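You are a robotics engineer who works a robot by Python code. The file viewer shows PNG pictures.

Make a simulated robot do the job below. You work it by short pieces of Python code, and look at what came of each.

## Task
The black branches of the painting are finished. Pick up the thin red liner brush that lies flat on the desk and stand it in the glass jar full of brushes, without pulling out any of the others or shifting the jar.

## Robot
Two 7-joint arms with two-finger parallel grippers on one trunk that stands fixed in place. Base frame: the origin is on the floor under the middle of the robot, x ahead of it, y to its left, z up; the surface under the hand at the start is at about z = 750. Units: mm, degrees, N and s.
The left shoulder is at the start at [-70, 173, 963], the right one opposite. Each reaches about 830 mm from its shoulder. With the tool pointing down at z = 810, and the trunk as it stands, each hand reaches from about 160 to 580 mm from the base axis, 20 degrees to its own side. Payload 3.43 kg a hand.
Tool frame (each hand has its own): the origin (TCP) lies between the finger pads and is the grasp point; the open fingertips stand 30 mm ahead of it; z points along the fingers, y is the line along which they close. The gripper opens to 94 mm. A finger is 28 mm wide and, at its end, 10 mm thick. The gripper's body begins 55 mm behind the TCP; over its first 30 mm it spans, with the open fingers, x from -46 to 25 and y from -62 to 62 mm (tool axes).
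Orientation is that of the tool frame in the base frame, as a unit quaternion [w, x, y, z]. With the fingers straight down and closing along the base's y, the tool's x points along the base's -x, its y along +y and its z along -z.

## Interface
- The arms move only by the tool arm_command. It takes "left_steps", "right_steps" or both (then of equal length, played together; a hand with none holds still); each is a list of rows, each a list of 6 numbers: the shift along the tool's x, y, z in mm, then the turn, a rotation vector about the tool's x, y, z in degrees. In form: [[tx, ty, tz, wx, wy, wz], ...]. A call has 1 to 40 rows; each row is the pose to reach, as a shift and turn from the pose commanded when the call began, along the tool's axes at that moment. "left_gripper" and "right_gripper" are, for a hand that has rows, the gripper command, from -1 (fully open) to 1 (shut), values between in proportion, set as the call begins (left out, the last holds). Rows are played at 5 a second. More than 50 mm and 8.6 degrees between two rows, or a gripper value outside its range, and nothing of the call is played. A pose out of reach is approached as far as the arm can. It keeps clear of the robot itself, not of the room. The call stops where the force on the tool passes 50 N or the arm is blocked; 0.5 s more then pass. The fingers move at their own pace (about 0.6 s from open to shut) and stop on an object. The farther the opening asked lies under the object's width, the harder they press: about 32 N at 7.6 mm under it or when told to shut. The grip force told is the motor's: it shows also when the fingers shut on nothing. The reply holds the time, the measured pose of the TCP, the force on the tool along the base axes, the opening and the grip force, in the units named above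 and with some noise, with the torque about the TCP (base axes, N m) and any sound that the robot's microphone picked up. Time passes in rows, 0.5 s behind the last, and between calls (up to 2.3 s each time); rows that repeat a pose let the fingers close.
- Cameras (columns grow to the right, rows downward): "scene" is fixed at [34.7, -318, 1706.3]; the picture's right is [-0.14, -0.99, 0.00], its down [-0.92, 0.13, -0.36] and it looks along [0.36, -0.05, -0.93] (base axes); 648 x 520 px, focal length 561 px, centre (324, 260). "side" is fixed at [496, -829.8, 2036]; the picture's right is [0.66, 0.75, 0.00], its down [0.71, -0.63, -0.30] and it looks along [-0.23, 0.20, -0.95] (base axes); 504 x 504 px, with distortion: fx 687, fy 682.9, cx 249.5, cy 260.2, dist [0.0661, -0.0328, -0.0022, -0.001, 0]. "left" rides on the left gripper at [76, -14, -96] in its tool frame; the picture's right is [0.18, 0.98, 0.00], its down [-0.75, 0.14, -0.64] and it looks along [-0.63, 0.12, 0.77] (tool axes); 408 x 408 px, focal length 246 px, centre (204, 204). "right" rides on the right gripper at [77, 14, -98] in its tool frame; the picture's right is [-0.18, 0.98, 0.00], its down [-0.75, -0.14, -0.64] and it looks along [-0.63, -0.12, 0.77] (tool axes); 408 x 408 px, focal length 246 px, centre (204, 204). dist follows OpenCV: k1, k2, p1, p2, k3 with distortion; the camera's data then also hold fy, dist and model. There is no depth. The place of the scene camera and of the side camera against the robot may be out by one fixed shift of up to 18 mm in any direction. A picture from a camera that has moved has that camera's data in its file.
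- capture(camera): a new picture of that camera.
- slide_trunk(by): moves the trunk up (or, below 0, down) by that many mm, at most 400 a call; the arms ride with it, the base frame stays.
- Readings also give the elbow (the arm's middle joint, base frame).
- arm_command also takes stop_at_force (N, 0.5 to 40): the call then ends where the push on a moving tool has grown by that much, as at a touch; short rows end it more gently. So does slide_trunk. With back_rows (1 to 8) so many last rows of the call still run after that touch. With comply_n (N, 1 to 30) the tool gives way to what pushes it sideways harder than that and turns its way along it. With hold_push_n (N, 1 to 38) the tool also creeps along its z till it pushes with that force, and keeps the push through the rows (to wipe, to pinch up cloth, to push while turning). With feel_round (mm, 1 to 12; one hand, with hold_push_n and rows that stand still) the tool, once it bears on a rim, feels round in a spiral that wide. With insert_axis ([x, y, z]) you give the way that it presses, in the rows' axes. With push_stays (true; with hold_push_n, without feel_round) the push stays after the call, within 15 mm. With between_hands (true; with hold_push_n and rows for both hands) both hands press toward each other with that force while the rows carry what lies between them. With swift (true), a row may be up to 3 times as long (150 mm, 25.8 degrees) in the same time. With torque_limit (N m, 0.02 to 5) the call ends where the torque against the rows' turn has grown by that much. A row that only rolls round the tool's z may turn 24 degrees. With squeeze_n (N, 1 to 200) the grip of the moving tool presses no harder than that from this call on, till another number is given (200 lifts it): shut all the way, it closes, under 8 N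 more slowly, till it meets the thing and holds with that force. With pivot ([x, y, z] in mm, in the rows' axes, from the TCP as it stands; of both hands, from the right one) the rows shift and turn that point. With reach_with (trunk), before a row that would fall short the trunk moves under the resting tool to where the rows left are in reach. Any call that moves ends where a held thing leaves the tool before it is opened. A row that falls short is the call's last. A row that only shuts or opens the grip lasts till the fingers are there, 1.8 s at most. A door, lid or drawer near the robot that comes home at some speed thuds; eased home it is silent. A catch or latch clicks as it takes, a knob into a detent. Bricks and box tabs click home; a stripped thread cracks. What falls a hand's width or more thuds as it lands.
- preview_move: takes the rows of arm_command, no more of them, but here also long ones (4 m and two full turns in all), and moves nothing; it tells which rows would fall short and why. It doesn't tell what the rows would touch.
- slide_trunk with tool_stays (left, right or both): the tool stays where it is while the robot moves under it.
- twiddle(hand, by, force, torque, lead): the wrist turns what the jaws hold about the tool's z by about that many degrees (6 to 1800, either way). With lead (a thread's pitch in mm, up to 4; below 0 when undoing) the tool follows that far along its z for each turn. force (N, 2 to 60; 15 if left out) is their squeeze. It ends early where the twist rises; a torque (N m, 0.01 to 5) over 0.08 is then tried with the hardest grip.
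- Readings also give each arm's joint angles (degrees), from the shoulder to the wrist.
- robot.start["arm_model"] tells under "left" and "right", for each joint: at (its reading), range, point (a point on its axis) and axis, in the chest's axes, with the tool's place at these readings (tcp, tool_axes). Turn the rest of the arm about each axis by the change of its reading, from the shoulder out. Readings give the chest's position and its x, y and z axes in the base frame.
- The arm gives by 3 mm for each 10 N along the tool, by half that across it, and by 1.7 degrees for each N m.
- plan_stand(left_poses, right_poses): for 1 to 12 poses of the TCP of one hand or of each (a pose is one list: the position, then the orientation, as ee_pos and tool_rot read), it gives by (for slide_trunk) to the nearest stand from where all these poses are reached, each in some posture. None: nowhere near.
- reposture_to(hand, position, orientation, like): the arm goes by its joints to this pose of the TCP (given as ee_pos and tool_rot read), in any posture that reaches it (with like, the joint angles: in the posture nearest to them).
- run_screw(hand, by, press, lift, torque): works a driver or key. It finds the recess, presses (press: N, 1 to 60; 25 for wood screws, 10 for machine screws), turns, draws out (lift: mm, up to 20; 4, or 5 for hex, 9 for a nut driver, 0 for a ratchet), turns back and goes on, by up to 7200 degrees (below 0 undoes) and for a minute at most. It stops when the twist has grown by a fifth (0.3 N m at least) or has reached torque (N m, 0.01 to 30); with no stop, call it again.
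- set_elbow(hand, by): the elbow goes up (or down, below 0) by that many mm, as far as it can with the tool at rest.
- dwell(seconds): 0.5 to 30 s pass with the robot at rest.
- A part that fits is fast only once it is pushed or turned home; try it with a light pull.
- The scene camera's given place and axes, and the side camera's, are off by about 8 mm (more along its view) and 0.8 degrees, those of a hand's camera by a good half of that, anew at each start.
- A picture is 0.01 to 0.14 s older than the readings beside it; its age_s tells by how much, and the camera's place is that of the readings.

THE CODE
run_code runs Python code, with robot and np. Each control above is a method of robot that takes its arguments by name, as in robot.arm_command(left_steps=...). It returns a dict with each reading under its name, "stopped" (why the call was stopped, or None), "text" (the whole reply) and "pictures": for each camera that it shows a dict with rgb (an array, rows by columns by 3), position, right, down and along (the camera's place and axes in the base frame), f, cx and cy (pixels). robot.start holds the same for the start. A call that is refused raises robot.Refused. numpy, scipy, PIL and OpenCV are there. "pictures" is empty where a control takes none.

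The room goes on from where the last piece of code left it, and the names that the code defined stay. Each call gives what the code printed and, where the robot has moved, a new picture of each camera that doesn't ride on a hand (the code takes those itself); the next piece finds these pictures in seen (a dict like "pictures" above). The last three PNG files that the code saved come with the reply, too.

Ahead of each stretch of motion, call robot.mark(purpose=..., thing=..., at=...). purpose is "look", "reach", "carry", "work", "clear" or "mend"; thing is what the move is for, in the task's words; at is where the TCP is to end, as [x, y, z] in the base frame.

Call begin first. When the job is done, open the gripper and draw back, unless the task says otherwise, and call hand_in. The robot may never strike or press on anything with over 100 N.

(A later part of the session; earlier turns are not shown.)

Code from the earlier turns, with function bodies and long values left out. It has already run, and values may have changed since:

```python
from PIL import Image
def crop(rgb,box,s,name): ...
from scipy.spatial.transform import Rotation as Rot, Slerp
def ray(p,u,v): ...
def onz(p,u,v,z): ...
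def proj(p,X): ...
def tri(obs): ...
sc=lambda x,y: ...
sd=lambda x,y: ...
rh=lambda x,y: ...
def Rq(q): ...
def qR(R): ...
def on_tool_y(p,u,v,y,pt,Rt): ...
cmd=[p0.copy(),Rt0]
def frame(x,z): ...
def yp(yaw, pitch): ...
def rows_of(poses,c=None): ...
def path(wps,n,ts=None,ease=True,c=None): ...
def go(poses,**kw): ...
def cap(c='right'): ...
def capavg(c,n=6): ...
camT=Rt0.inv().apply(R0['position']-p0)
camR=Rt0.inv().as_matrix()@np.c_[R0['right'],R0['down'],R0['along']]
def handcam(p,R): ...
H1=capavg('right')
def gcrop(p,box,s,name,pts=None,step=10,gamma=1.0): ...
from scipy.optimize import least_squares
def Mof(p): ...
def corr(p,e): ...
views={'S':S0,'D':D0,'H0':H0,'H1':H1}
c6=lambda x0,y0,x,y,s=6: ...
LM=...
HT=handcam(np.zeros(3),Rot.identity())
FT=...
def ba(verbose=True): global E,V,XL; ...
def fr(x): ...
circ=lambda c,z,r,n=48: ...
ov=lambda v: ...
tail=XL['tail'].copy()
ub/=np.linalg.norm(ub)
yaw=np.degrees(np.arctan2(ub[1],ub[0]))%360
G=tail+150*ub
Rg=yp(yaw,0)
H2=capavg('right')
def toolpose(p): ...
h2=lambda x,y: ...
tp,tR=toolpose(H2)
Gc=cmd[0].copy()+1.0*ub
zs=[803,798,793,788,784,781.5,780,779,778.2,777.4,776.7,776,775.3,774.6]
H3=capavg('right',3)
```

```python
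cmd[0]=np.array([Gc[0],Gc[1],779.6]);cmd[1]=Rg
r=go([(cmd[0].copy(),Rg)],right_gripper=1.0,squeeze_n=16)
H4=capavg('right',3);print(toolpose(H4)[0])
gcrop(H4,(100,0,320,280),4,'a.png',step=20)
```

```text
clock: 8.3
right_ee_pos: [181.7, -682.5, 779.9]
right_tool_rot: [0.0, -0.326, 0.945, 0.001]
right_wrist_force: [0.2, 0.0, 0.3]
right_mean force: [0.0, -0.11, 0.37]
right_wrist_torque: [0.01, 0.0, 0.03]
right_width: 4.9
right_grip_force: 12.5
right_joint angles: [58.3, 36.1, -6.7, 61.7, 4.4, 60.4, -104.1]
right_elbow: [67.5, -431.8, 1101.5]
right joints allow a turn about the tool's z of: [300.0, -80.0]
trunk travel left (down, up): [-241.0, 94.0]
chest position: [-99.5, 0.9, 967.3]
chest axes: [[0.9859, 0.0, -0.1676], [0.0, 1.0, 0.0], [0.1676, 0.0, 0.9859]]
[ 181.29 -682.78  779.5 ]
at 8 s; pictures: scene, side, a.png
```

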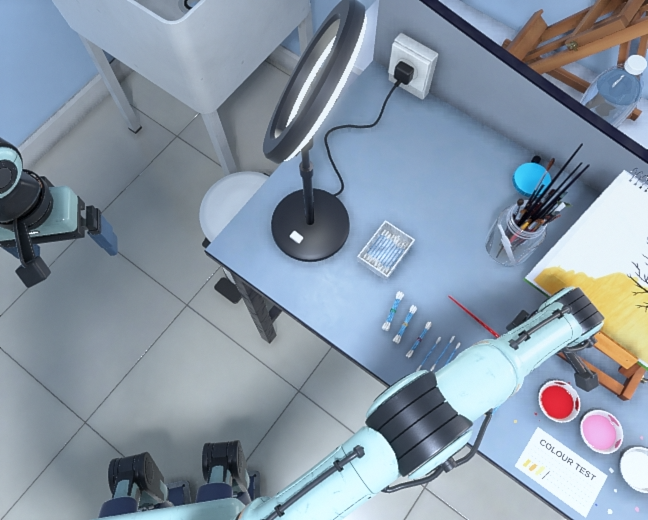

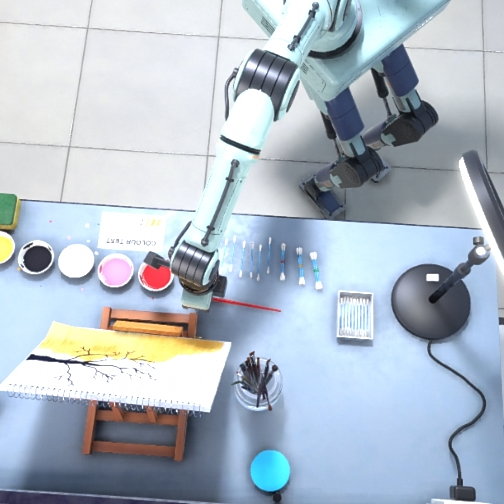

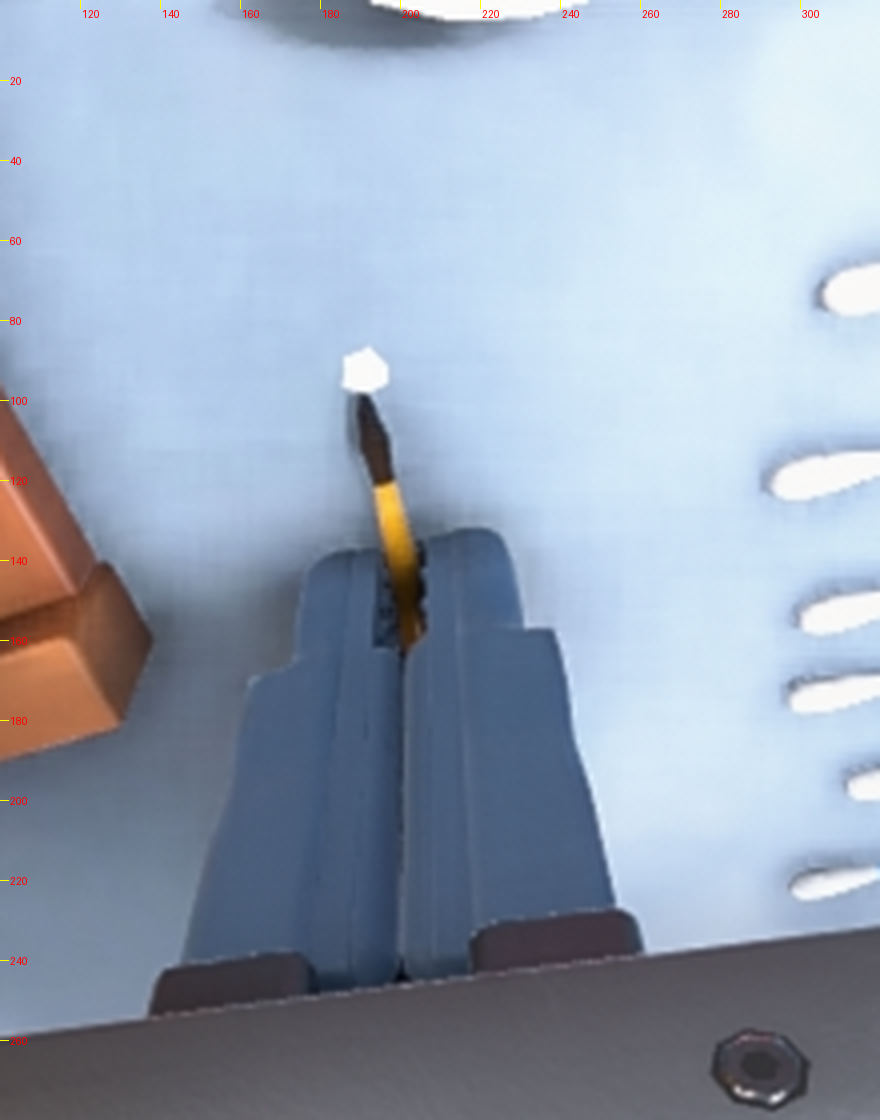

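```python
ZK={'tip':(749.7,0.5),'fer':(752.3,0.5),'tail':(751.2,1.0)}
views['H3']=H3;LM['fer']['H3']=h2(437,680);LM['tip']['H3']=h2(365,371)
ba()
vS,vD=V['S'],V['D']
s=least_squares(fr,[390,-730,865,32]);RIM=s.x;print('rim',RIM)
print('collar',tri([(vS,240+265/4,680/4),(vD,300+648/4,100+685/4)]))
print('stem base',tri([(vS,240+280/4,885/4),(vD,300+533/4,100+796/4)]))
print('ball',tri([(vS,240+262/4,565/4),(vD,300+715/4,100+615/4)]))
print('ring end',tri([(vS,240+140/4,630/4),(vD,300+680/4,100+215/4)]))
d14=lambda x,y:(vD,225+x/14,345+y/14);s7=lambda x,y:(vS,475+x/7,135+y/7);h1=lambda x,y:(V['H1'],x/6,105+y/6);h0=lambda x,y:(V['H0'],x/8,100+y/8)
print('flat brown',tri([d14(612,215),h1(495,690),s7(340,530)]))
print('big flat',tri([d14(380,115),h1(335,615)]))
print('gold',tri([d14(465,185),h1(437,590)]))
print('long brown top',tri([d14(637,915),s7(549,168)]))
print('long brown fer',tri([d14(615,830),s7(507,250),h1(200,955)]))
print('small brown',tri([d14(548,760),s7(480,352),h1(262,805)]))
print('round ferrule base',tri([d14(645,392),h0(195,655)]))
print('tail of long brown',tri([s7(150,860),h1(747,168),h0(470,162)]))
print('tall2',tri([s7(748,196),d14(330,610)]),'tall3',tri([s7(798,212),d14(235,588)]))
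wps=[(np.array([184,-679,830.]),yp(yaw,0)),(np.array([220,-668,950.]),yp(230,20)),(np.array([315,-665,1055.]),yp(254,55)),(np.array([398,-679,1090.]),yp(274,90))]
pp=path(wps,22,ts=[0,.13,.4,.7,1])
tailT=np.array([-151,0,28.])
for p,R in pp: print(p,'tail',p+R.apply(tailT),'wrist',p+R.apply([0,0,-205]),'cam',p+R.apply([100,14,-98]))
print(robot.preview_move(right_steps=rows_of(pp))['text'])
```

```text
{'S': array([  7.04,   3.29, -10.97,   0.02,  -0.09,  -0.27]), 'D': array([-0.89, -4.62,  1.03, -0.17, -0.44, -0.31]), 'H': array([-0.2 ,  3.91, 12.56,  0.21, -0.29, -0.02])} 14.32006618832121
tail [ 299.39 -589.19  750.53] {'S': [0.1, -0.1], 'D': [0.2, -0.4], 'H0': [-0.8, 0.3], 'H1': [0.2, 0.1]}
red [ 227.86 -520.62  752.17] {'S': [0.0, 0.1], 'D': [-0.1, 0.0], 'H1': [0.1, 0.2]}
yel [ 257.59 -501.21  753.38] {'S': [0.1, 0.0], 'D': [0.0, 0.4], 'H0': [-0.1, -0.1], 'H1': [0.6, -0.0]}
grn [ 284.93 -484.58  753.74] {'S': [-0.0, 0.1], 'D': [0.0, 0.2], 'H0': [-0.1, -0.5], 'H1': [0.0, 0.5]}
pad [ 293.29 -706.46  813.5 ] {'S': [-0.0, -0.1], 'D': [0.3, -0.0], 'H1': [-0.2, -0.3]}
sw [ 443.37 -331.6   770.77] {'S': [-0.0, -0.1], 'D': [-0.0, -0.1], 'H1': [-0.1, -0.1]}
b1 [ 391.29 -437.95  766.59] {'S': [-0.0, 0.2], 'D': [-0.0, -0.0], 'H0': [-0.1, 0.4]}
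b2 [ 345.63 -483.58  767.4 ] {'S': [-0.3, -0.2], 'D': [-0.3, -0.0], 'H0': [-0.1, -0.0]}
b3 [ 408.89 -545.75  766.41] {'S': [0.1, 0.2], 'D': [0.3, 0.0], 'H0': [-0.5, 0.2], 'H1': [0.2, -0.2]}
b4 [ 453.57 -499.84  767.33] {'S': [-0.1, -0.0], 'D': [0.0, -0.0], 'H0': [-0.4, -0.1]}
round [ 389.3  -691.39  916.23] {'S': [0.2, 0.2], 'D': [-0.1, -0.0], 'H0': [0.4, -0.0], 'H1': [-0.0, 0.3]}
fer [ 185.86 -678.58  752.4 ] {'S': [-0.4, -0.7], 'D': [-0.0, -0.3], 'H2': [0.5, -0.6], 'H3': [-0.7, 0.0]}
tip [ 154.51 -704.53  749.54] {'S': [0.3, 0.3], 'D': [-0.3, 0.0], 'H2': [0.5, -0.5], 'H3': [-0.3, 2.0]}
tall [ 423.8  -759.88 1015.21] {'S': [0.1, 0.1], 'D': [0.1, 0.0]}
padtop [ 382.23 -817.22  998.36] {'S': [-0.1, -0.1], 'D': [-0.2, -0.0]}
q1 [ 222.11 -554.14  752.41] {'S': [0.1, -0.0], 'D': [-0.0, 0.1], 'H1': [0.3, -0.1]}
[[0.7, -0.8], [0.9, 1.0], [-0.9, -0.3], [-0.2, 0.9], [1.2, -0.9], [-1.4, -0.5]]
rim [ 378.86 -716.82  875.5    28.87]
collar (array([ 474.16, -359.28,  951.9 ]), [0.0, 0.0])
stem base (array([ 473.6 , -360.36,  766.83]), [0.6, 0.6])
ball (array([ 471.7 , -358.88, 1037.58]), [1.9, 1.9])
ring end (array([ 367.57, -318.23, 1166.44]), [2.3, 2.3])
flat brown (array([ 373.23, -690.77,  918.66]), [0.2, 0.4, 0.4])
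big flat (array([ 348.57, -704.84,  931.98]), [0.2, 0.2])
gold (array([ 359.01, -700.34,  912.65]), [0.5, 0.5])
long brown top (array([ 437.32, -744.41,  955.54]), [0.4, 0.4])
long brown fer (array([ 427.84, -738.45,  937.37]), [0.6, 0.2, 0.7])
small brown (array([ 415.21, -737.13,  913.93]), [0.5, 0.4, 0.8])
round ferrule base (array([ 388.28, -696.72,  877.62]), [0.8, 0.8])
tail of long brown (array([ 357.46, -691.21,  754.55]), [0.0, 0.3, 0.3])
tall2 (array([ 395.14, -752.21, 1011.24]), [0.2, 0.2]) tall3 (array([ 387.45, -758.44, 1015.99]), [0.4, 0.4])
[ 182.1  -682.03  789.29] tail [ 300.73 -588.61  761.29] wrist [ 182.1  -682.03  994.29] cam [  94.87 -732.9   887.29]
[ 182.32 -681.2   801.2 ] tail [ 300.95 -587.78  773.2 ] wrist [ 182.32 -681.2  1006.2 ] cam [  95.09 -732.07  899.2 ]
[ 182.89 -680.17  815.34] tail [ 301.52 -586.74  787.34] wrist [ 182.89 -680.17 1020.34] cam [  95.66 -731.04  913.34]
[ 184.18 -678.84  831.85] tail [ 302.38 -585.14  802.98] wrist [ 185.04 -678.01 1036.85] cam [  97.54 -729.61  930.42]
[ 186.69 -677.16  850.89] tail [ 300.28 -580.88  813.34] wrist [ 195.92 -667.87 1055.47] cam [ 105.97 -726.66  954.98]
[ 190.81 -675.16  872.22] tail [ 298.96 -576.67  825.44] wrist [ 208.69 -656.49 1075.58] cam [ 116.66 -722.82  981.9 ]
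[ 196.96 -672.94  895.34] tail [ 298.84 -572.78  838.99] wrist [ 223.54 -644.09 1096.55] cam [ 129.94 -718.14 1010.52]
[ 205.54 -670.64  919.63] tail [ 300.33 -569.48  853.56] wrist [ 240.66 -630.96 1117.66] cam [ 146.13 -712.72 1040.04]
[ 216.94 -668.47  944.33] tail [ 303.89 -567.05  868.58] wrist [ 260.2  -617.43 1138.1 ] cam [ 165.48 -706.75 1069.58]
[ 231.38 -666.6   968.61] tail [ 307.06 -567.08  879.42] wrist [ 280.68 -595.28 1154.37] cam [ 189.13 -696.51 1099.45]
[ 248.35 -665.17  991.7 ] tail [ 311.31 -570.22  888.72] wrist [ 301.16 -571.4  1166.18] cam [ 215.27 -684.28 1127.12]
[ 266.89 -664.29 1012.9 ] tail [ 316.84 -576.24  897.42] wrist [ 320.84 -549.18 1173.71] cam [ 242.3  -671.54 1151.26]
[ 285.95 -664.03 1031.58] tail [ 322.99 -584.99  905.23] wrist [ 338.68 -529.27 1176.78] cam [ 268.96 -658.7  1171.16]
[ 304.52 -664.44 1047.24] tail [ 329.14 -596.15  911.91] wrist [ 353.82 -512.23 1175.42] cam [ 294.06 -646.22 1186.38]
[ 321.71 -665.51 1059.54] tail [ 337.22 -610.01  917.19] wrist [ 364.58 -498.09 1169.81] cam [ 314.51 -633.84 1196.45]
[ 337.12 -667.16 1068.66] tail [ 348.26 -625.98  921.13] wrist [ 371.08 -487.01 1160.42] cam [ 329.18 -621.88 1201.65]
[ 350.89 -669.18 1075.31] tail [ 358.63 -642.17  924.32] wrist [ 375.62 -479.32 1148.56] cam [ 341.49 -611.54 1203.32]
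[ 363.14 -671.37 1080.12] tail [ 368.39 -657.92  927.23] wrist [ 378.7  -474.61 1135.51] cam [ 351.75 -602.81 1202.47]
[ 373.96 -673.57 1083.65] tail [ 377.54 -672.7   930.12] wrist [ 380.74 -472.37 1122.35] cam [ 360.23 -595.64 1200.  ]
[ 383.4  -675.64 1086.31] tail [ 385.98 -686.02  933.11] wrist [ 382.11 -472.02 1109.97] cam [ 367.2  -589.91 1196.71]
[ 391.44 -677.48 1088.38] tail [ 393.53 -697.53  936.13] wrist [ 383.04 -472.93 1099.03] cam [ 372.81 -585.49 1193.22]
[ 398. -679. 1090.] tail [ 399.95 -706.93  939.  ] wrist [ 383.7 -474.5 1090. ] cam [ 377.2  -582.22 1190.  ]
every row is in reach
at 8 s; pictures: scene, side
```

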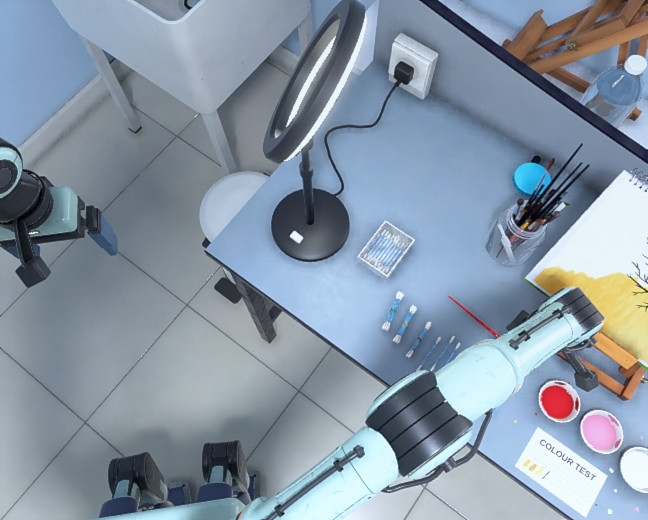

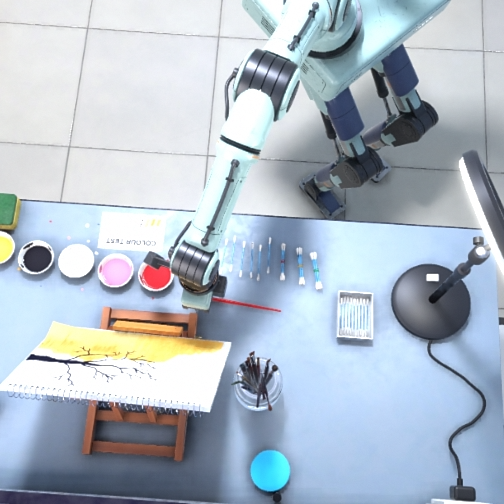

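```python
def path_yp(keys,n,ease=0.5):
    # keys: (t, x,y,z,yaw,pitch), smooth in all
    from scipy.interpolate import PchipInterpolator
    K=np.array(keys,float);f=PchipInterpolator(K[:,0],K[:,1:]);t=np.arange(1,n+1)/n;t=(1-ease)*t+ease*(3*t**2-2*t**3)
    return [(f(a)[:3],yp(*f(a)[3:])) for a in t]
def maxstep(pp):
    q=[tuple(cmd)]+pp
    return max(np.linalg.norm(a[0]-b[0]) for a,b in zip(q,q[1:])),max(np.degrees((a[1].inv()*b[1]).magnitude()) for a,b in zip(q,q[1:]))
pp=path_yp([(0,*cmd[0],yaw,0),(.2,185,-679,828,yaw+1,1),(.56,222,-668,955,231,22),(1,322,-662,1068,255,58)],16)
print(maxstep(pp),min((p+R.apply(tailT))[2] for p,R in pp))
robot.mark(purpose='carry',thing='thin red liner brush',at=[399,-682,942])
r=go(pp)
H5=capavg('right');S5=capavg('scene');D5=capavg('side')
tp,tR=toolpose(H5);print(tp)
X=tp+tR.apply(tailT);X2=tp+tR.apply([33,0,27]);print(X)
gcrop(H5,(40,40,300,280),4,'a.png',step=20)
u=proj(vS,X);gcrop(S5,(440,100,620,280),5,'b.png',[tuple(u),tuple(proj(vS,X2))])
u=proj(vD,X);gcrop(D5,(210,260,330,420),6,'c.png',[tuple(u),tuple(proj(vD,X2))])
```

```text
(np.float64(30.628717390773623), np.float64(6.725053426975566)) 759.2178526511859
clock: 11.6
right_ee_pos: [287.8, -665.1, 1041.1]
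right_tool_rot: [-0.331, -0.508, 0.764, -0.22]
right_wrist_force: [-0.3, -0.1, -0.8]
right_wrist_torque: [0.0, -0.01, 0.03]
right_width: 0.1
right_grip_force: 24.9
right_joint angles: [21.8, 23.8, -18.1, 52.9, -49.2, 74.3, -97.0]
right_elbow: [114.3, -336.6, 1172.8]
right joints allow a turn about the tool's z of: [280.0, -70.0]
trunk travel left (down, up): [-241.0, 94.0]
chest position: [-99.6, 0.9, 967.3]
chest axes: [[0.9859, 0.0, -0.1676], [0.0, 1.0, 0.0], [0.1676, 0.0, 0.9859]]
heard: thud, thud
stopped in row 14 (right hand): the held thing left the tool; the commanded pose is now the measured one
[ 285.81 -664.69 1040.53]
[ 317.53 -588.54  910.99]
at 12 s; pictures: scene, side, a.png, b.png, c.png
```

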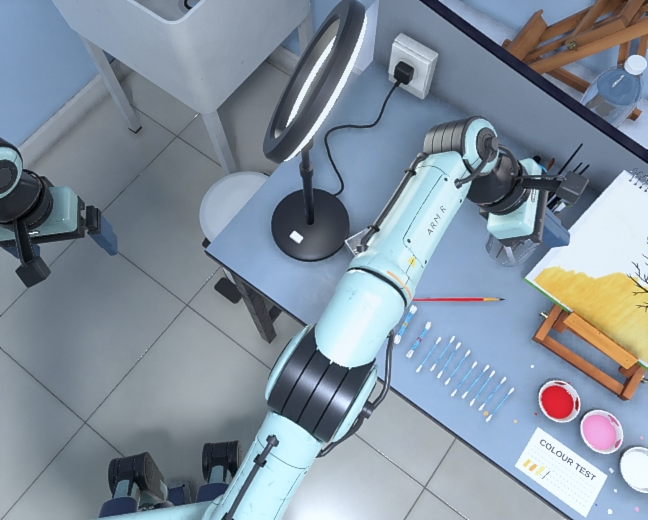

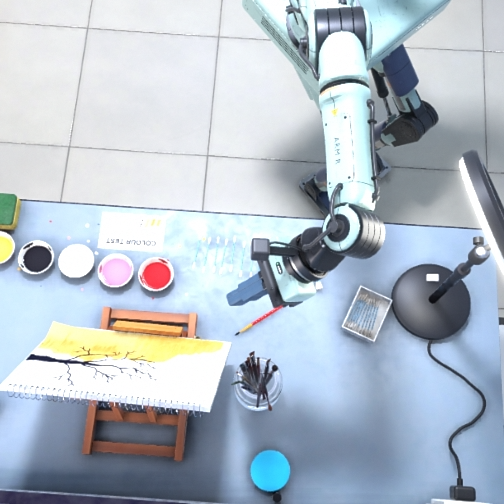

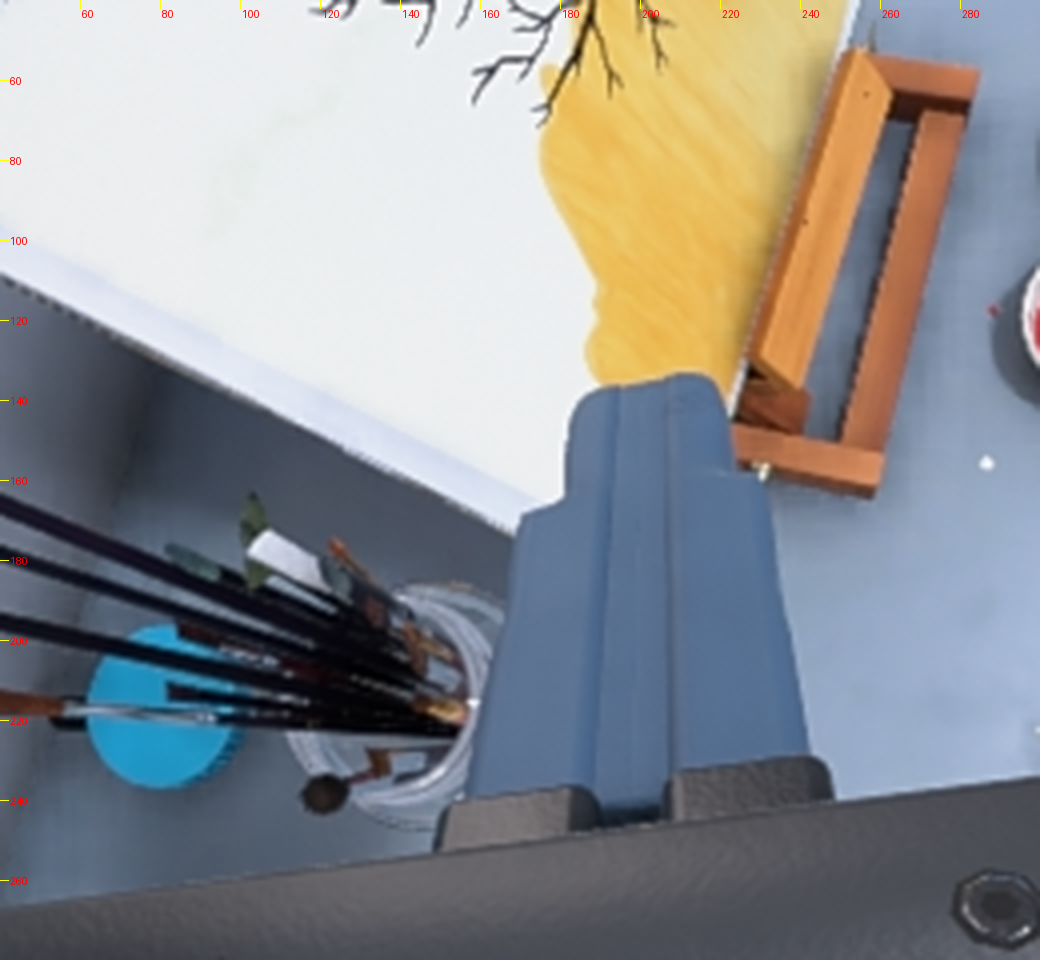

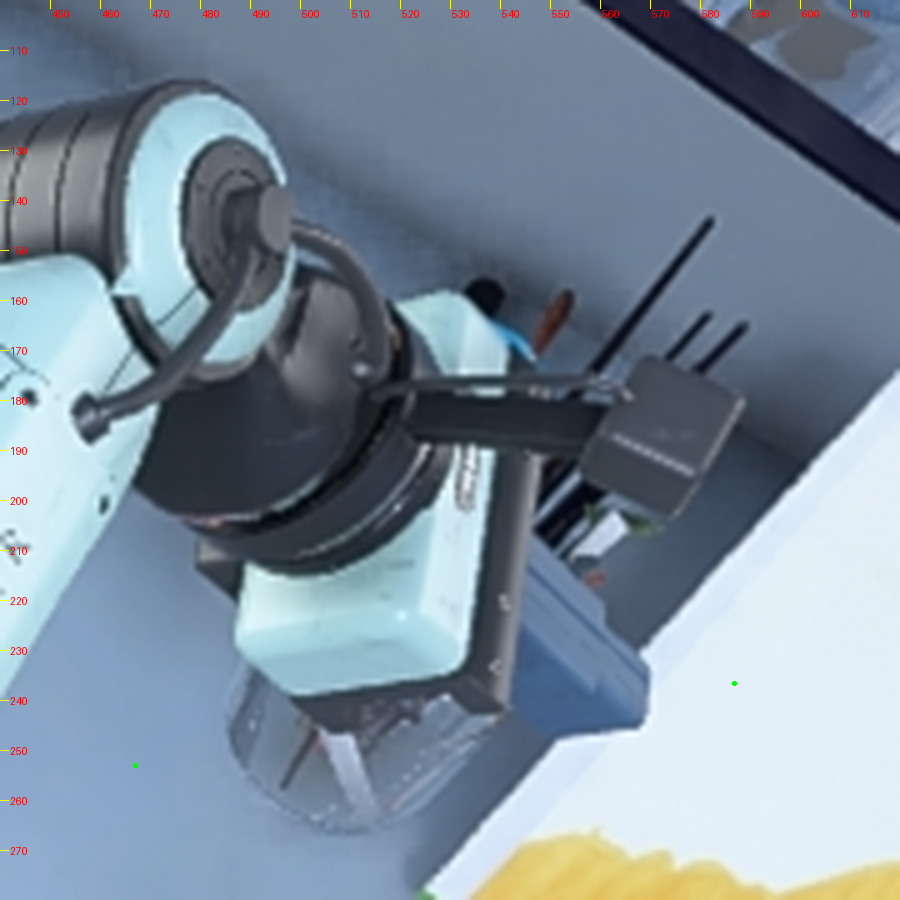

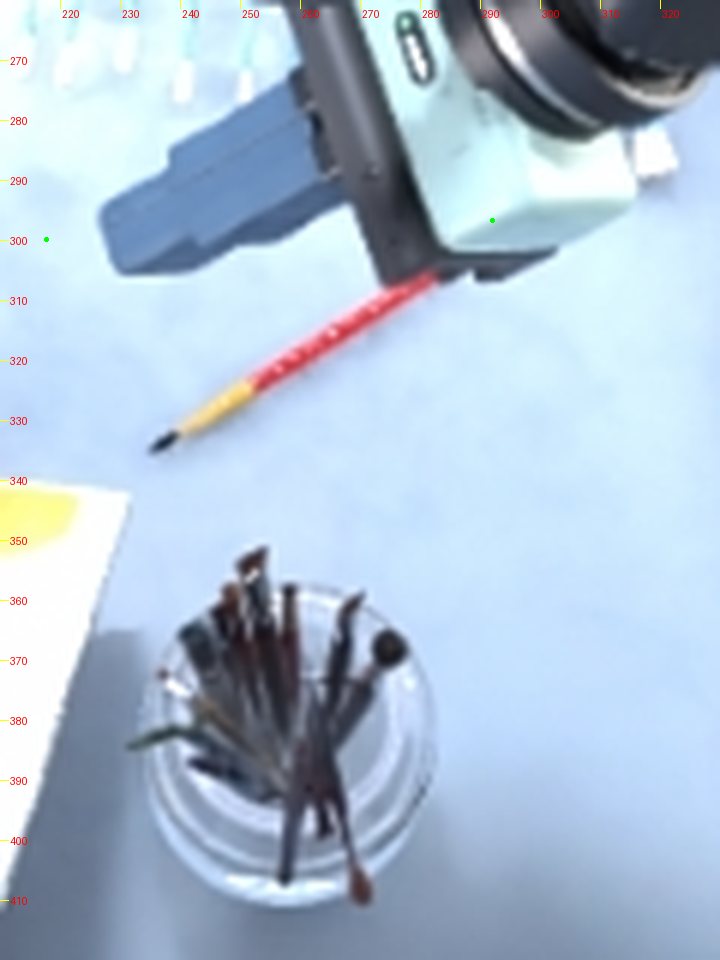

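```python
gcrop(D5,(320,270,410,355),11,'a.png')
gcrop(S5,(380,280,540,430),6,'b.png')
from scipy.ndimage import map_coordinates
def profile(p,pv,A,u,ss,z=752.5):
    n=np.array([-u[1],u[0],0]);out=[]
    img=np.asarray(p['rgb'],float)
    for s_ in ss:
        ws=[]
        for ds in (-1.5,-.75,0,.75,1.5):
            t=np.arange(-7,7.01,.1);uv=np.array([proj(pv,np.r_[(A+(s_+ds)*u+a*n)[:2],z]) for a in t])
            c=np.stack([map_coordinates(img[...,k],[uv[:,1]-.5,uv[:,0]-.5],order=1) for k in range(3)],1)
            b=c[:,2];mn=np.percentile(b,8);i0=np.argmin(b)
            tl=(b[:15].mean()+mn)/2;tr=(b[-15:].mean()+mn)/2
            l=np.where(b<tl)[0];r_=np.where(b<tr)[0]
            if len(l) and len(r_): ws.append(t[r_[-1]]-t[l[0]])
        out.append((s_,round(float(np.mean(ws)),2) if ws else None))
    return out
print(profile(H2,V['H2'],XL['tail'],ub,range(50,182,5)))
print(profile(H3,V['H3'],XL['tail'],ub,range(85,182,5)))
# straightened picture of the brush
def straight(p,pv,A,u,s0,s1,z=752.5,k=7):
    n=np.array([-u[1],u[0],0]);ss=np.arange(s0,s1,1/k);t=np.arange(-8,8,1/(2*k))
    Xs=A[None,None]+ss[None,:,None]*u+t[:,None,None]*n;Xs[...,2]=z
    c=(Xs-pv['position'])@Mof(pv);U=pv['cx']+pv['f']*c[...,0]/c[...,2];W=pv['cy']+pv['f']*c[...,1]/c[...,2]
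    return np.stack([map_coordinates(np.asarray(p['rgb'],float)[...,j],[W-.5,U-.5],order=3) for j in range(3)],-1).clip(0,255).astype(np.uint8)
Image.fromarray(np.vstack([straight(views[v],V[v],XL['tail'],ub,-2,188) for v in ['H1','H2','H3']])).save('c.png')
```

```text
[(50, 3.9), (55, 4.1), (60, 4.34), (65, 4.46), (70, 4.66), (75, 4.88), (80, 4.92), (85, 5.04), (90, 5.16), (95, 5.32), (100, 5.46), (105, 5.5), (110, 5.58), (115, 5.64), (120, 5.6), (125, 5.48), (130, 5.38), (135, 5.1), (140, 4.92), (145, 5.12), (150, 5.22), (155, 4.52), (160, 5.54), (165, 4.62), (170, 4.44), (175, 3.2), (180, 3.02)]
[(85, 4.76), (90, 4.88), (95, 5.2), (100, 5.32), (105, 5.46), (110, 5.58), (115, 5.6), (120, 5.48), (125, 5.4), (130, 5.38), (135, 4.98), (140, 4.74), (145, 4.88), (150, 5.38), (155, 4.64), (160, 3.66), (165, 3.62), (170, 3.96), (175, 3.02), (180, 3.68)]
at 12 s; pictures: a.png, b.png, c.png
```

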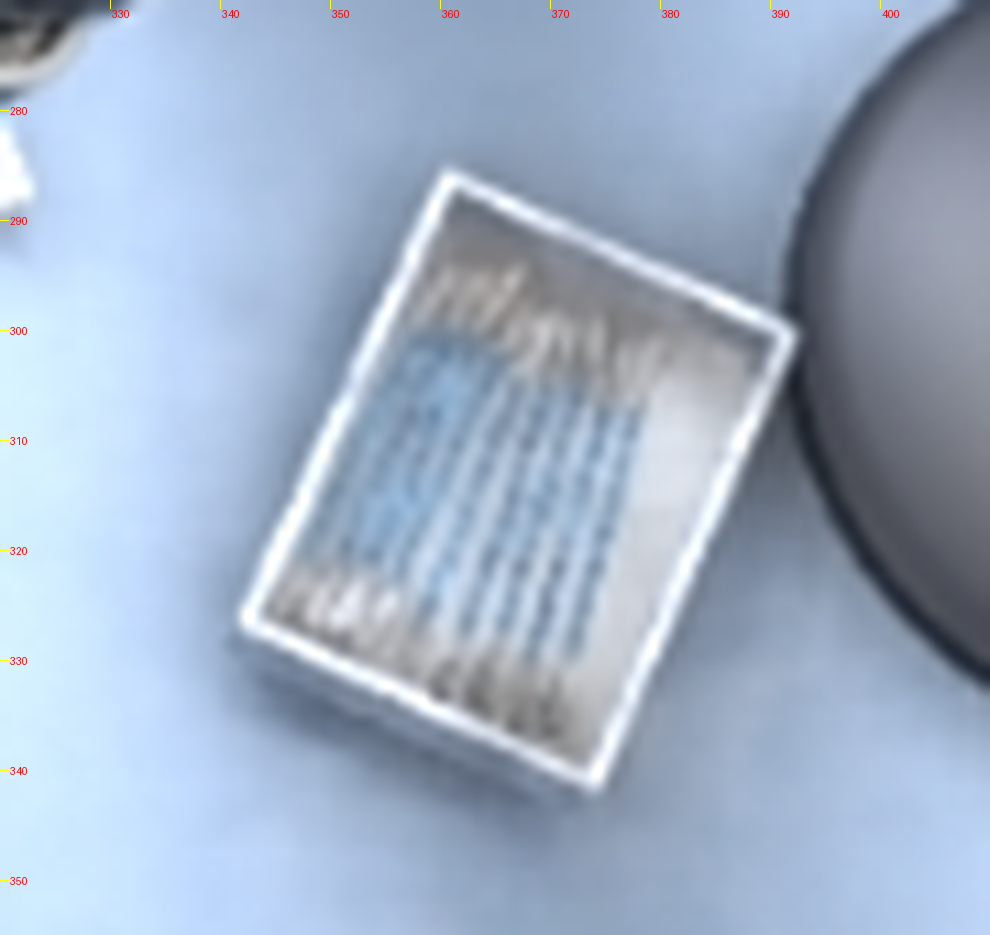

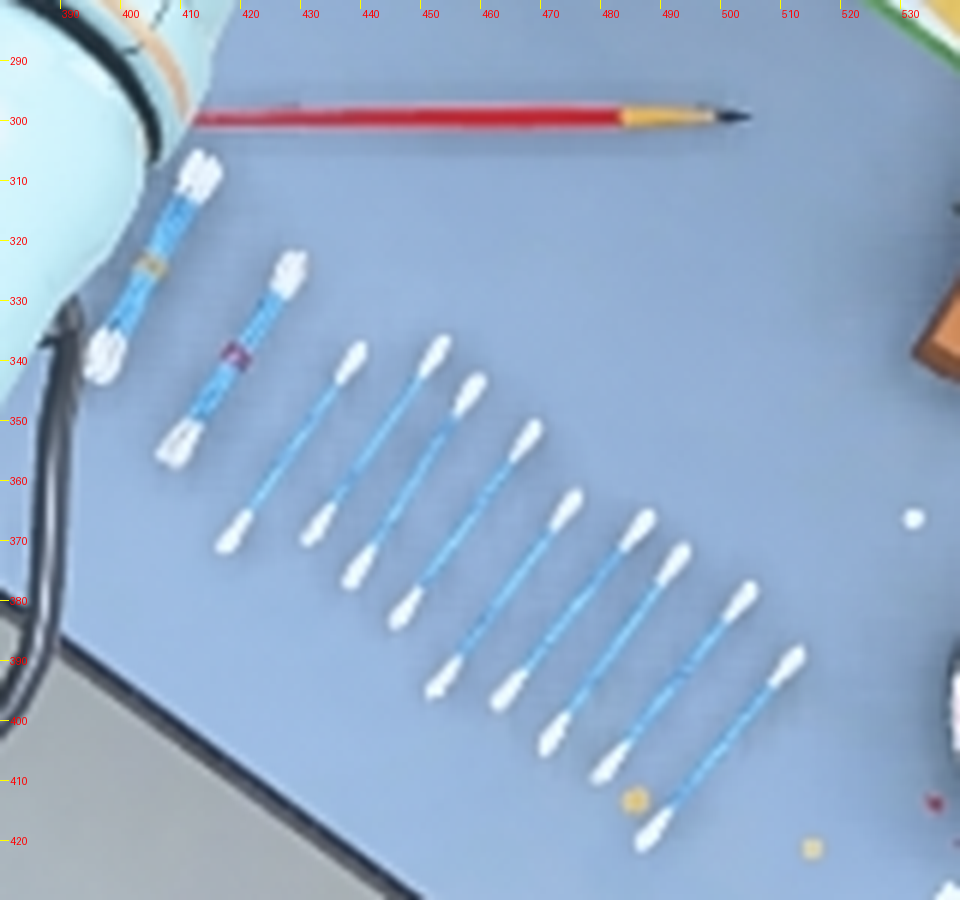

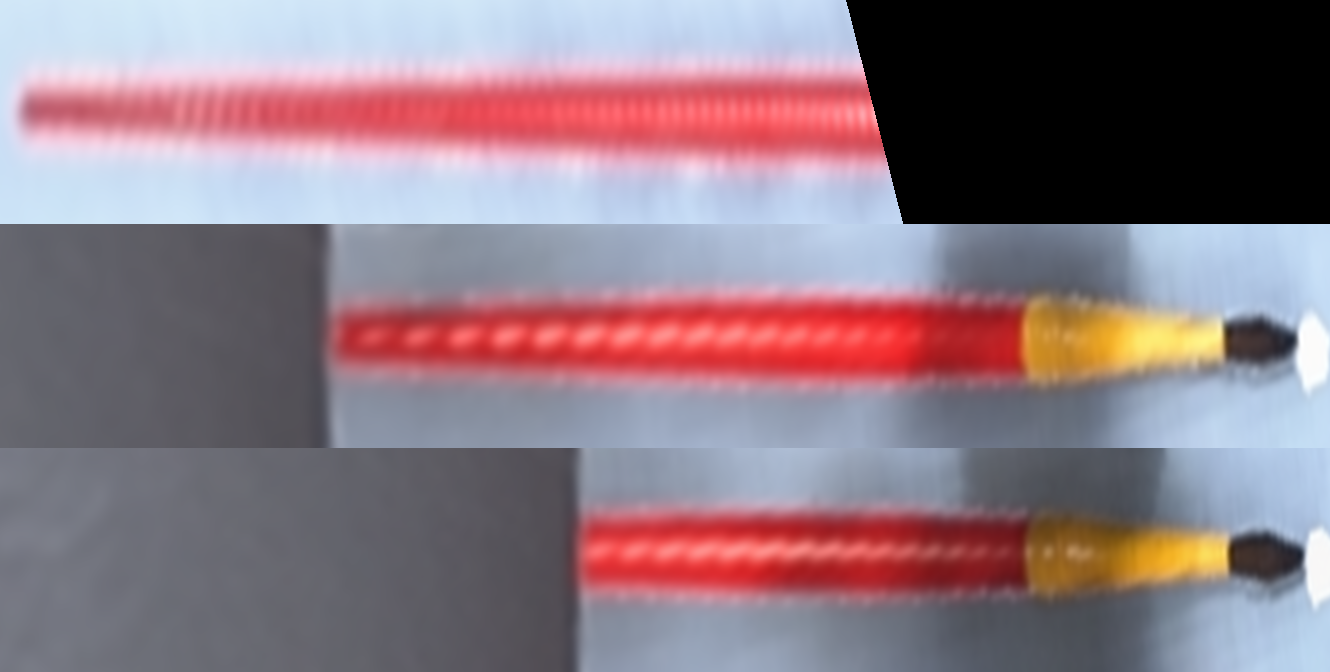

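```python
d11=lambda x,y:(vD,320+x/11,270+y/11)
nb=np.array([onz(*d11(*a),767) for a in [(791,334),(451,177),(246,620),(595,785)]]);ob=np.array([XL[k] for k in ['b1','b2','b3','b4']])
a=(ob-ob.mean(0))[:,:2]@[1,1j];b=(nb-nb.mean(0))[:,:2]@[1,1j]
print('box shift',nb.mean(0)-ob.mean(0),'turn',np.degrees(np.angle((b*a.conj()).sum())))
s6=lambda x,y:(vS,380+x/6,280+y/6);d6=lambda x,y:(vD,210+x/6,260+y/6)
print(tri([s6(622,117),d6(251,386)]),tri([s6(750,117),d6(150,452)]))
F2=(onz(*s6(622,117),752.5)+onz(*d6(251,386),752.5))/2;T2=onz(*s6(750,117),752.5);E2=onz(*s6(197,121),752);E3=onz(*d6(432,279),752.5)
print(F2,T2,E2,E3);ub2=T2-E2;ub2[2]=0;ub2/=np.linalg.norm(ub2);yaw2=np.degrees(np.arctan2(ub2[1],ub2[0]))%360;print(yaw2,F2-144.6*ub2)
hT=corr(HT,E['H'])
def on_x(uv,x):
    o,d=ray(hT,*uv);return o+d*(x-o[0])/d[0]
for a in [(643,382),(572,412),(565,498),(521,515),(497,640),(468,795),(722,390),(730,470),(764,474),(790,620),(808,752),(625,800)]:
    print(a,on_x((40+a[0]/4,40+a[1]/4),14),on_x((40+a[0]/4,40+a[1]/4),11))
V['H5']=corr(H5,E['H']);h5=lambda x,y:(V['H5'],40+x/4,40+y/4)
print('round',proj(V['H5'],XL['round']),h5(325,793)[1:])
gcrop(H5,(20,140,180,270),7,'a.png',[tuple(proj(V['H5'],X)) for X in circ(RIM,RIM[2],RIM[3])],gamma=.7)
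```

```text
box shift [12.66 18.85  0.07] turn -22.498934761119116
(array([ 283.02, -649.13,  752.95]), [0.0, 0.0]) (array([ 277.93, -687.14,  752.32]), [0.1, 0.1])
[ 283.04 -649.18  752.5 ] [ 277.8  -687.15  752.5 ] [ 299.77 -523.45  752.  ] [ 294.61 -582.47  752.5 ]
262.3548037550325 [ 302.28 -505.86  752.5 ]
(643, 382) [14.    0.03 29.19] [11.   -0.67 36.06]
(572, 412) [14.   -9.16 24.04] [ 11.   -10.38  30.61]
(565, 498) [14.   -8.43  2.47] [11.   -9.61  7.83]
(521, 515) [ 14.   -13.26   0.39] [ 11.   -14.71   5.63]
(497, 640) [ 14.   -13.09 -21.58] [ 11.   -14.53 -17.57]
(468, 795) [ 14.   -12.88 -40.83] [ 11.   -14.3  -37.91]
(722, 390) [14.   10.14 22.59] [11.   10.   29.08]
(730, 470) [14.   10.03  2.48] [11.    9.89  7.84]
(764, 474) [14.   13.57  0.41] [11.   13.63  5.65]
(790, 620) [ 14.    13.75 -25.1 ] [ 11.    13.82 -21.29]
(808, 752) [ 14.    13.46 -41.05] [ 11.    13.52 -38.14]
(625, 800) [ 14.    -0.34 -43.46] [ 11.    -1.06 -40.69]
round [121.13 241.95] (121.25, 238.25)
at 12 s; pictures: a.png
```

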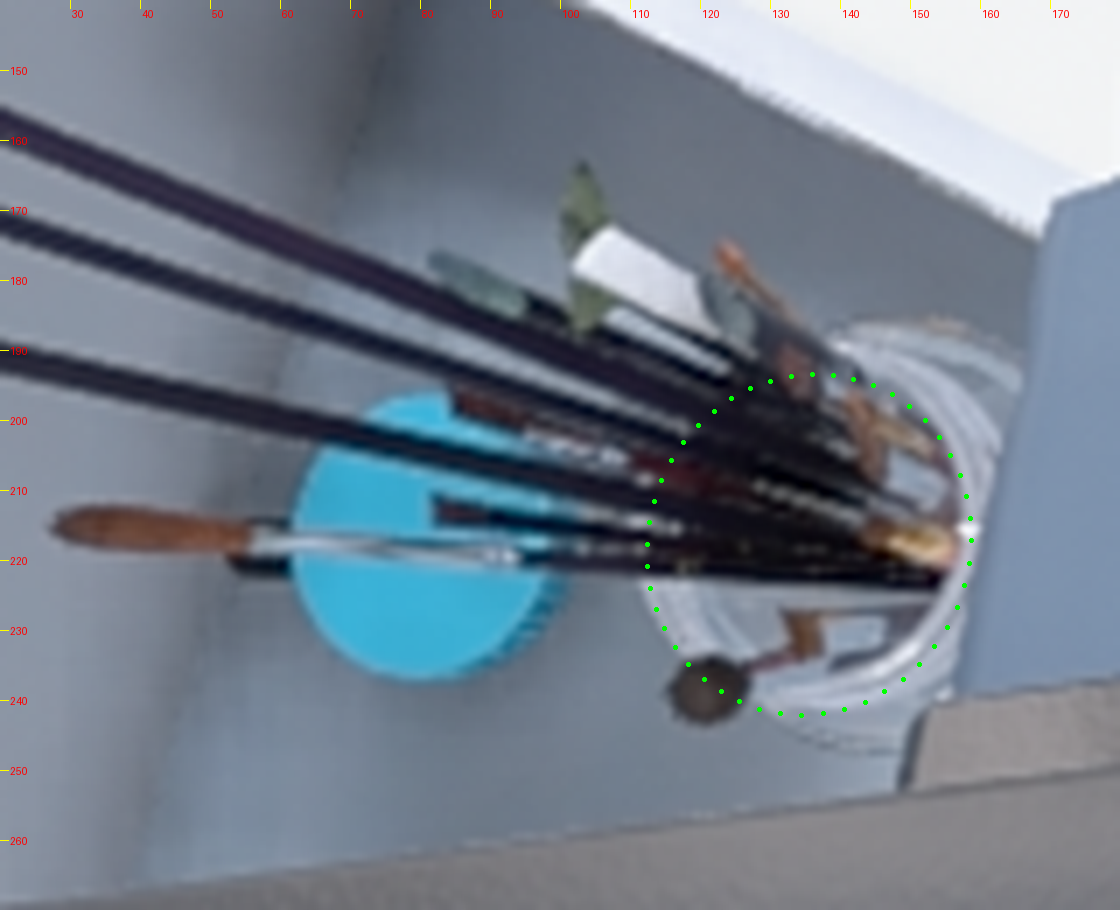

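```python
views['H5']=H5
LM['tip']['H5']=h5(986,463)[1:];LM['round']['H5']=(121.2,238.3)
LM['lbf']={'D':d14(615,830)[1:],'S':s7(507,250)[1:],'H1':h1(200,955)[1:],'H5':(55.7,217.2)}
LM['sbr']={'D':d14(548,760)[1:],'S':s7(480,352)[1:],'H1':h1(262,805)[1:],'H5':(82.5,212.7)}
LM['fbr']={'D':d14(612,215)[1:],'S':s7(340,530)[1:],'H1':h1(495,690)[1:],'H5':(134,230.5)}
LM['lbt']={'S':s7(150,860)[1:],'H1':h1(747,168)[1:],'H0':h0(470,162)[1:]}
def ba(verbose=True):
    global E,XL,V,vS,vD
    names=list(LM);hv=[k for k in views if k[0]=='H'];o=18+6*len(hv)
    x0=np.r_[E['S'],E['D'],E['H'],np.zeros(6*len(hv)),np.concatenate([tri([(corr(views[v],E[v[0]]),*uv) for v,uv in LM[n].items()])[0] for n in names])]
    def vs(x): return {k:corr(p,x[0:6] if k[0]=='S' else x[6:12] if k[0]=='D' else x[12:18]+x[18+6*hv.index(k):24+6*hv.index(k)]) for k,p in views.items()}
    def f(x):
        W=vs(x);res=[x[0:3]/12,x[3:6]/.8,x[6:9]/12,x[9:12]/.8,x[12:15]/np.array([4.5,4.5,9]),x[15:18]/.45,x[18:o]/np.tile([.8,.8,.8,.15,.15,.15],len(hv))]
        for i,n in enumerate(names):
            X=x[o+3*i:o+3+3*i]
            for v,uv in LM[n].items(): res.append((proj(W[v],X)-uv)/(0.7 if v[0]=='H' else 0.4))
            if n in ZK: res.append([(X[2]-ZK[n][0])/ZK[n][1]])
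        h=corr(HT,x[12:18])
        for X,uv in FT: res.append((proj(h,X)-uv)/2)
        return np.concatenate(res)
    s=least_squares(f,x0,loss='soft_l1',max_nfev=25);x=s.x;E={'S':x[:6],'D':x[6:12],'H':x[12:18]};V=vs(x);vS,vD=V['S'],V['D']
    XL={n:x[o+3*i:o+3+3*i] for i,n in enumerate(names)}
    if verbose:
        print(E,s.cost);print(x[18:o].reshape(-1,6))
        for n in names: print(n,XL[n],{v:np.round(proj(V[v],XL[n])-uv,1).tolist() for v,uv in LM[n].items()})
        h=corr(HT,E['H']);print([np.round(proj(h,X)-uv,1).tolist() for X,uv in FT])
ba()
RIM=least_squares(fr,[390,-730,865,32]).x;print('rim',RIM)
print(cap('right')['position'],H5['position'],H5['age_s'])
for hd in [255,250,245,240]:
    ps=[]
    for z in [1050,895]:
        R=yp(hd,82);ps.append([*map(float,np.array([404,-716,z])-R.apply([0,0,27])),*map(float,qR(R))])
    ps.append([286,-626,780,*map(float,qR(yp(yaw2,0)))])
    print(hd,robot.plan_stand(right_poses=ps)['text'])
```

```text
{'S': array([  7.66,   2.05, -10.68,   0.02,  -0.06,  -0.11]), 'D': array([-3.43, -7.59,  1.57, -0.31, -0.34, -0.29]), 'H': array([-0.27,  3.49, 11.86, -0.05, -0.37,  0.1 ])} 16.541956875502656
[[-0.31  0.01 -0.    0.04 -0.06 -0.05]
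 [-0.08 -0.07 -0.7   0.03 -0.05  0.05]
 [ 0.06 -0.3  -0.11  0.03  0.01 -0.  ]
 [-0.36  0.23  0.56 -0.02 -0.03 -0.  ]
 [ 0.16  1.02  0.03 -0.19  0.05  0.02]]
tail [ 299.67 -589.94  750.81] {'S': [0.0, -0.0], 'D': [0.2, -0.2], 'H0': [-0.4, 0.2], 'H1': [0.0, -0.1]}
red [ 228.22 -521.16  753.6 ] {'S': [0.0, 0.1], 'D': [0.0, -0.0], 'H1': [-0.1, 0.2]}
yel [ 257.92 -501.88  755.1 ] {'S': [0.1, -0.0], 'D': [0.1, 0.3], 'H0': [-0.0, -0.2], 'H1': [0.5, -0.0]}
grn [ 285.23 -485.35  755.55] {'S': [0.0, 0.0], 'D': [0.1, 0.1], 'H0': [-0.1, -0.5], 'H1': [-0.0, 0.5]}
pad [ 293.01 -707.03  814.45] {'S': [-0.0, 0.0], 'D': [0.2, 0.0], 'H1': [-0.2, -0.1]}
sw [ 443.59 -333.05  773.23] {'S': [0.0, -0.1], 'D': [0.0, -0.1], 'H1': [-0.0, -0.3]}
b1 [ 391.46 -439.06  768.6 ] {'S': [-0.0, 0.2], 'D': [-0.0, -0.0], 'H0': [0.1, 0.5]}
b2 [ 345.78 -484.52  769.14] {'S': [-0.2, -0.2], 'D': [-0.3, -0.0], 'H0': [0.0, 0.0]}
b3 [ 408.82 -546.67  768.31] {'S': [0.1, 0.1], 'D': [0.2, 0.0], 'H0': [-0.4, 0.2], 'H1': [0.3, -0.2]}
b4 [ 453.48 -500.91  769.3 ] {'S': [-0.1, -0.1], 'D': [-0.1, -0.0], 'H0': [-0.2, -0.0]}
round [ 388.65 -692.19  917.63] {'S': [0.3, 0.2], 'D': [-0.3, 0.0], 'H0': [0.5, 0.1], 'H1': [0.2, 0.5], 'H5': [-0.1, 0.2]}
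fer [ 186.06 -678.93  752.59] {'S': [-0.6, -0.7], 'D': [0.0, -0.2], 'H2': [0.1, -0.1], 'H3': [-0.3, -0.6]}
tip [ 154.48 -704.96  749.54] {'S': [0.3, 0.4], 'D': [-0.3, 0.1], 'H2': [-0.1, -0.1], 'H3': [0.1, 0.6], 'H5': [0.1, 0.2]}
tall [ 422.88 -760.33 1016.79] {'S': [0.1, 0.1], 'D': [0.1, 0.0]}
padtop [ 381.35 -817.56  999.74] {'S': [-0.1, -0.1], 'D': [-0.2, -0.0]}
q1 [ 222.38 -554.61  753.7 ] {'S': [0.1, -0.0], 'D': [0.1, 0.1], 'H1': [0.1, -0.1]}
lbf [ 427.15 -739.12  938.93] {'D': [0.3, 0.0], 'S': [-0.0, 0.0], 'H1': [-0.1, 0.1], 'H5': [0.2, -0.5]}
sbr [ 414.48 -737.97  915.3 ] {'D': [0.0, -0.1], 'S': [-0.1, -0.2], 'H1': [-0.4, -0.3], 'H5': [0.1, 0.2]}
fbr [ 372.56 -691.57  919.93] {'D': [-0.2, -0.1], 'S': [-0.0, -0.0], 'H1': [-0.1, -0.2], 'H5': [-0.2, 0.5]}
lbt [ 357.01 -691.75  756.37] {'S': [0.0, -0.0], 'H1': [-0.1, 0.2], 'H0': [0.1, -0.3]}
[[1.4, -0.7], [1.7, 0.8], [-0.9, -0.5], [-0.1, 0.5], [1.7, -0.9], [-1.2, -0.5]]
rim [ 378.26 -717.76  876.64   28.85]
[ 279.9 -640.8 1165.7] [ 279.9 -640.8 1165.7] 0.099
255 by: None
250 by: None
245 by: None
240 by: None
at 12 s; pictures: scene, side
```

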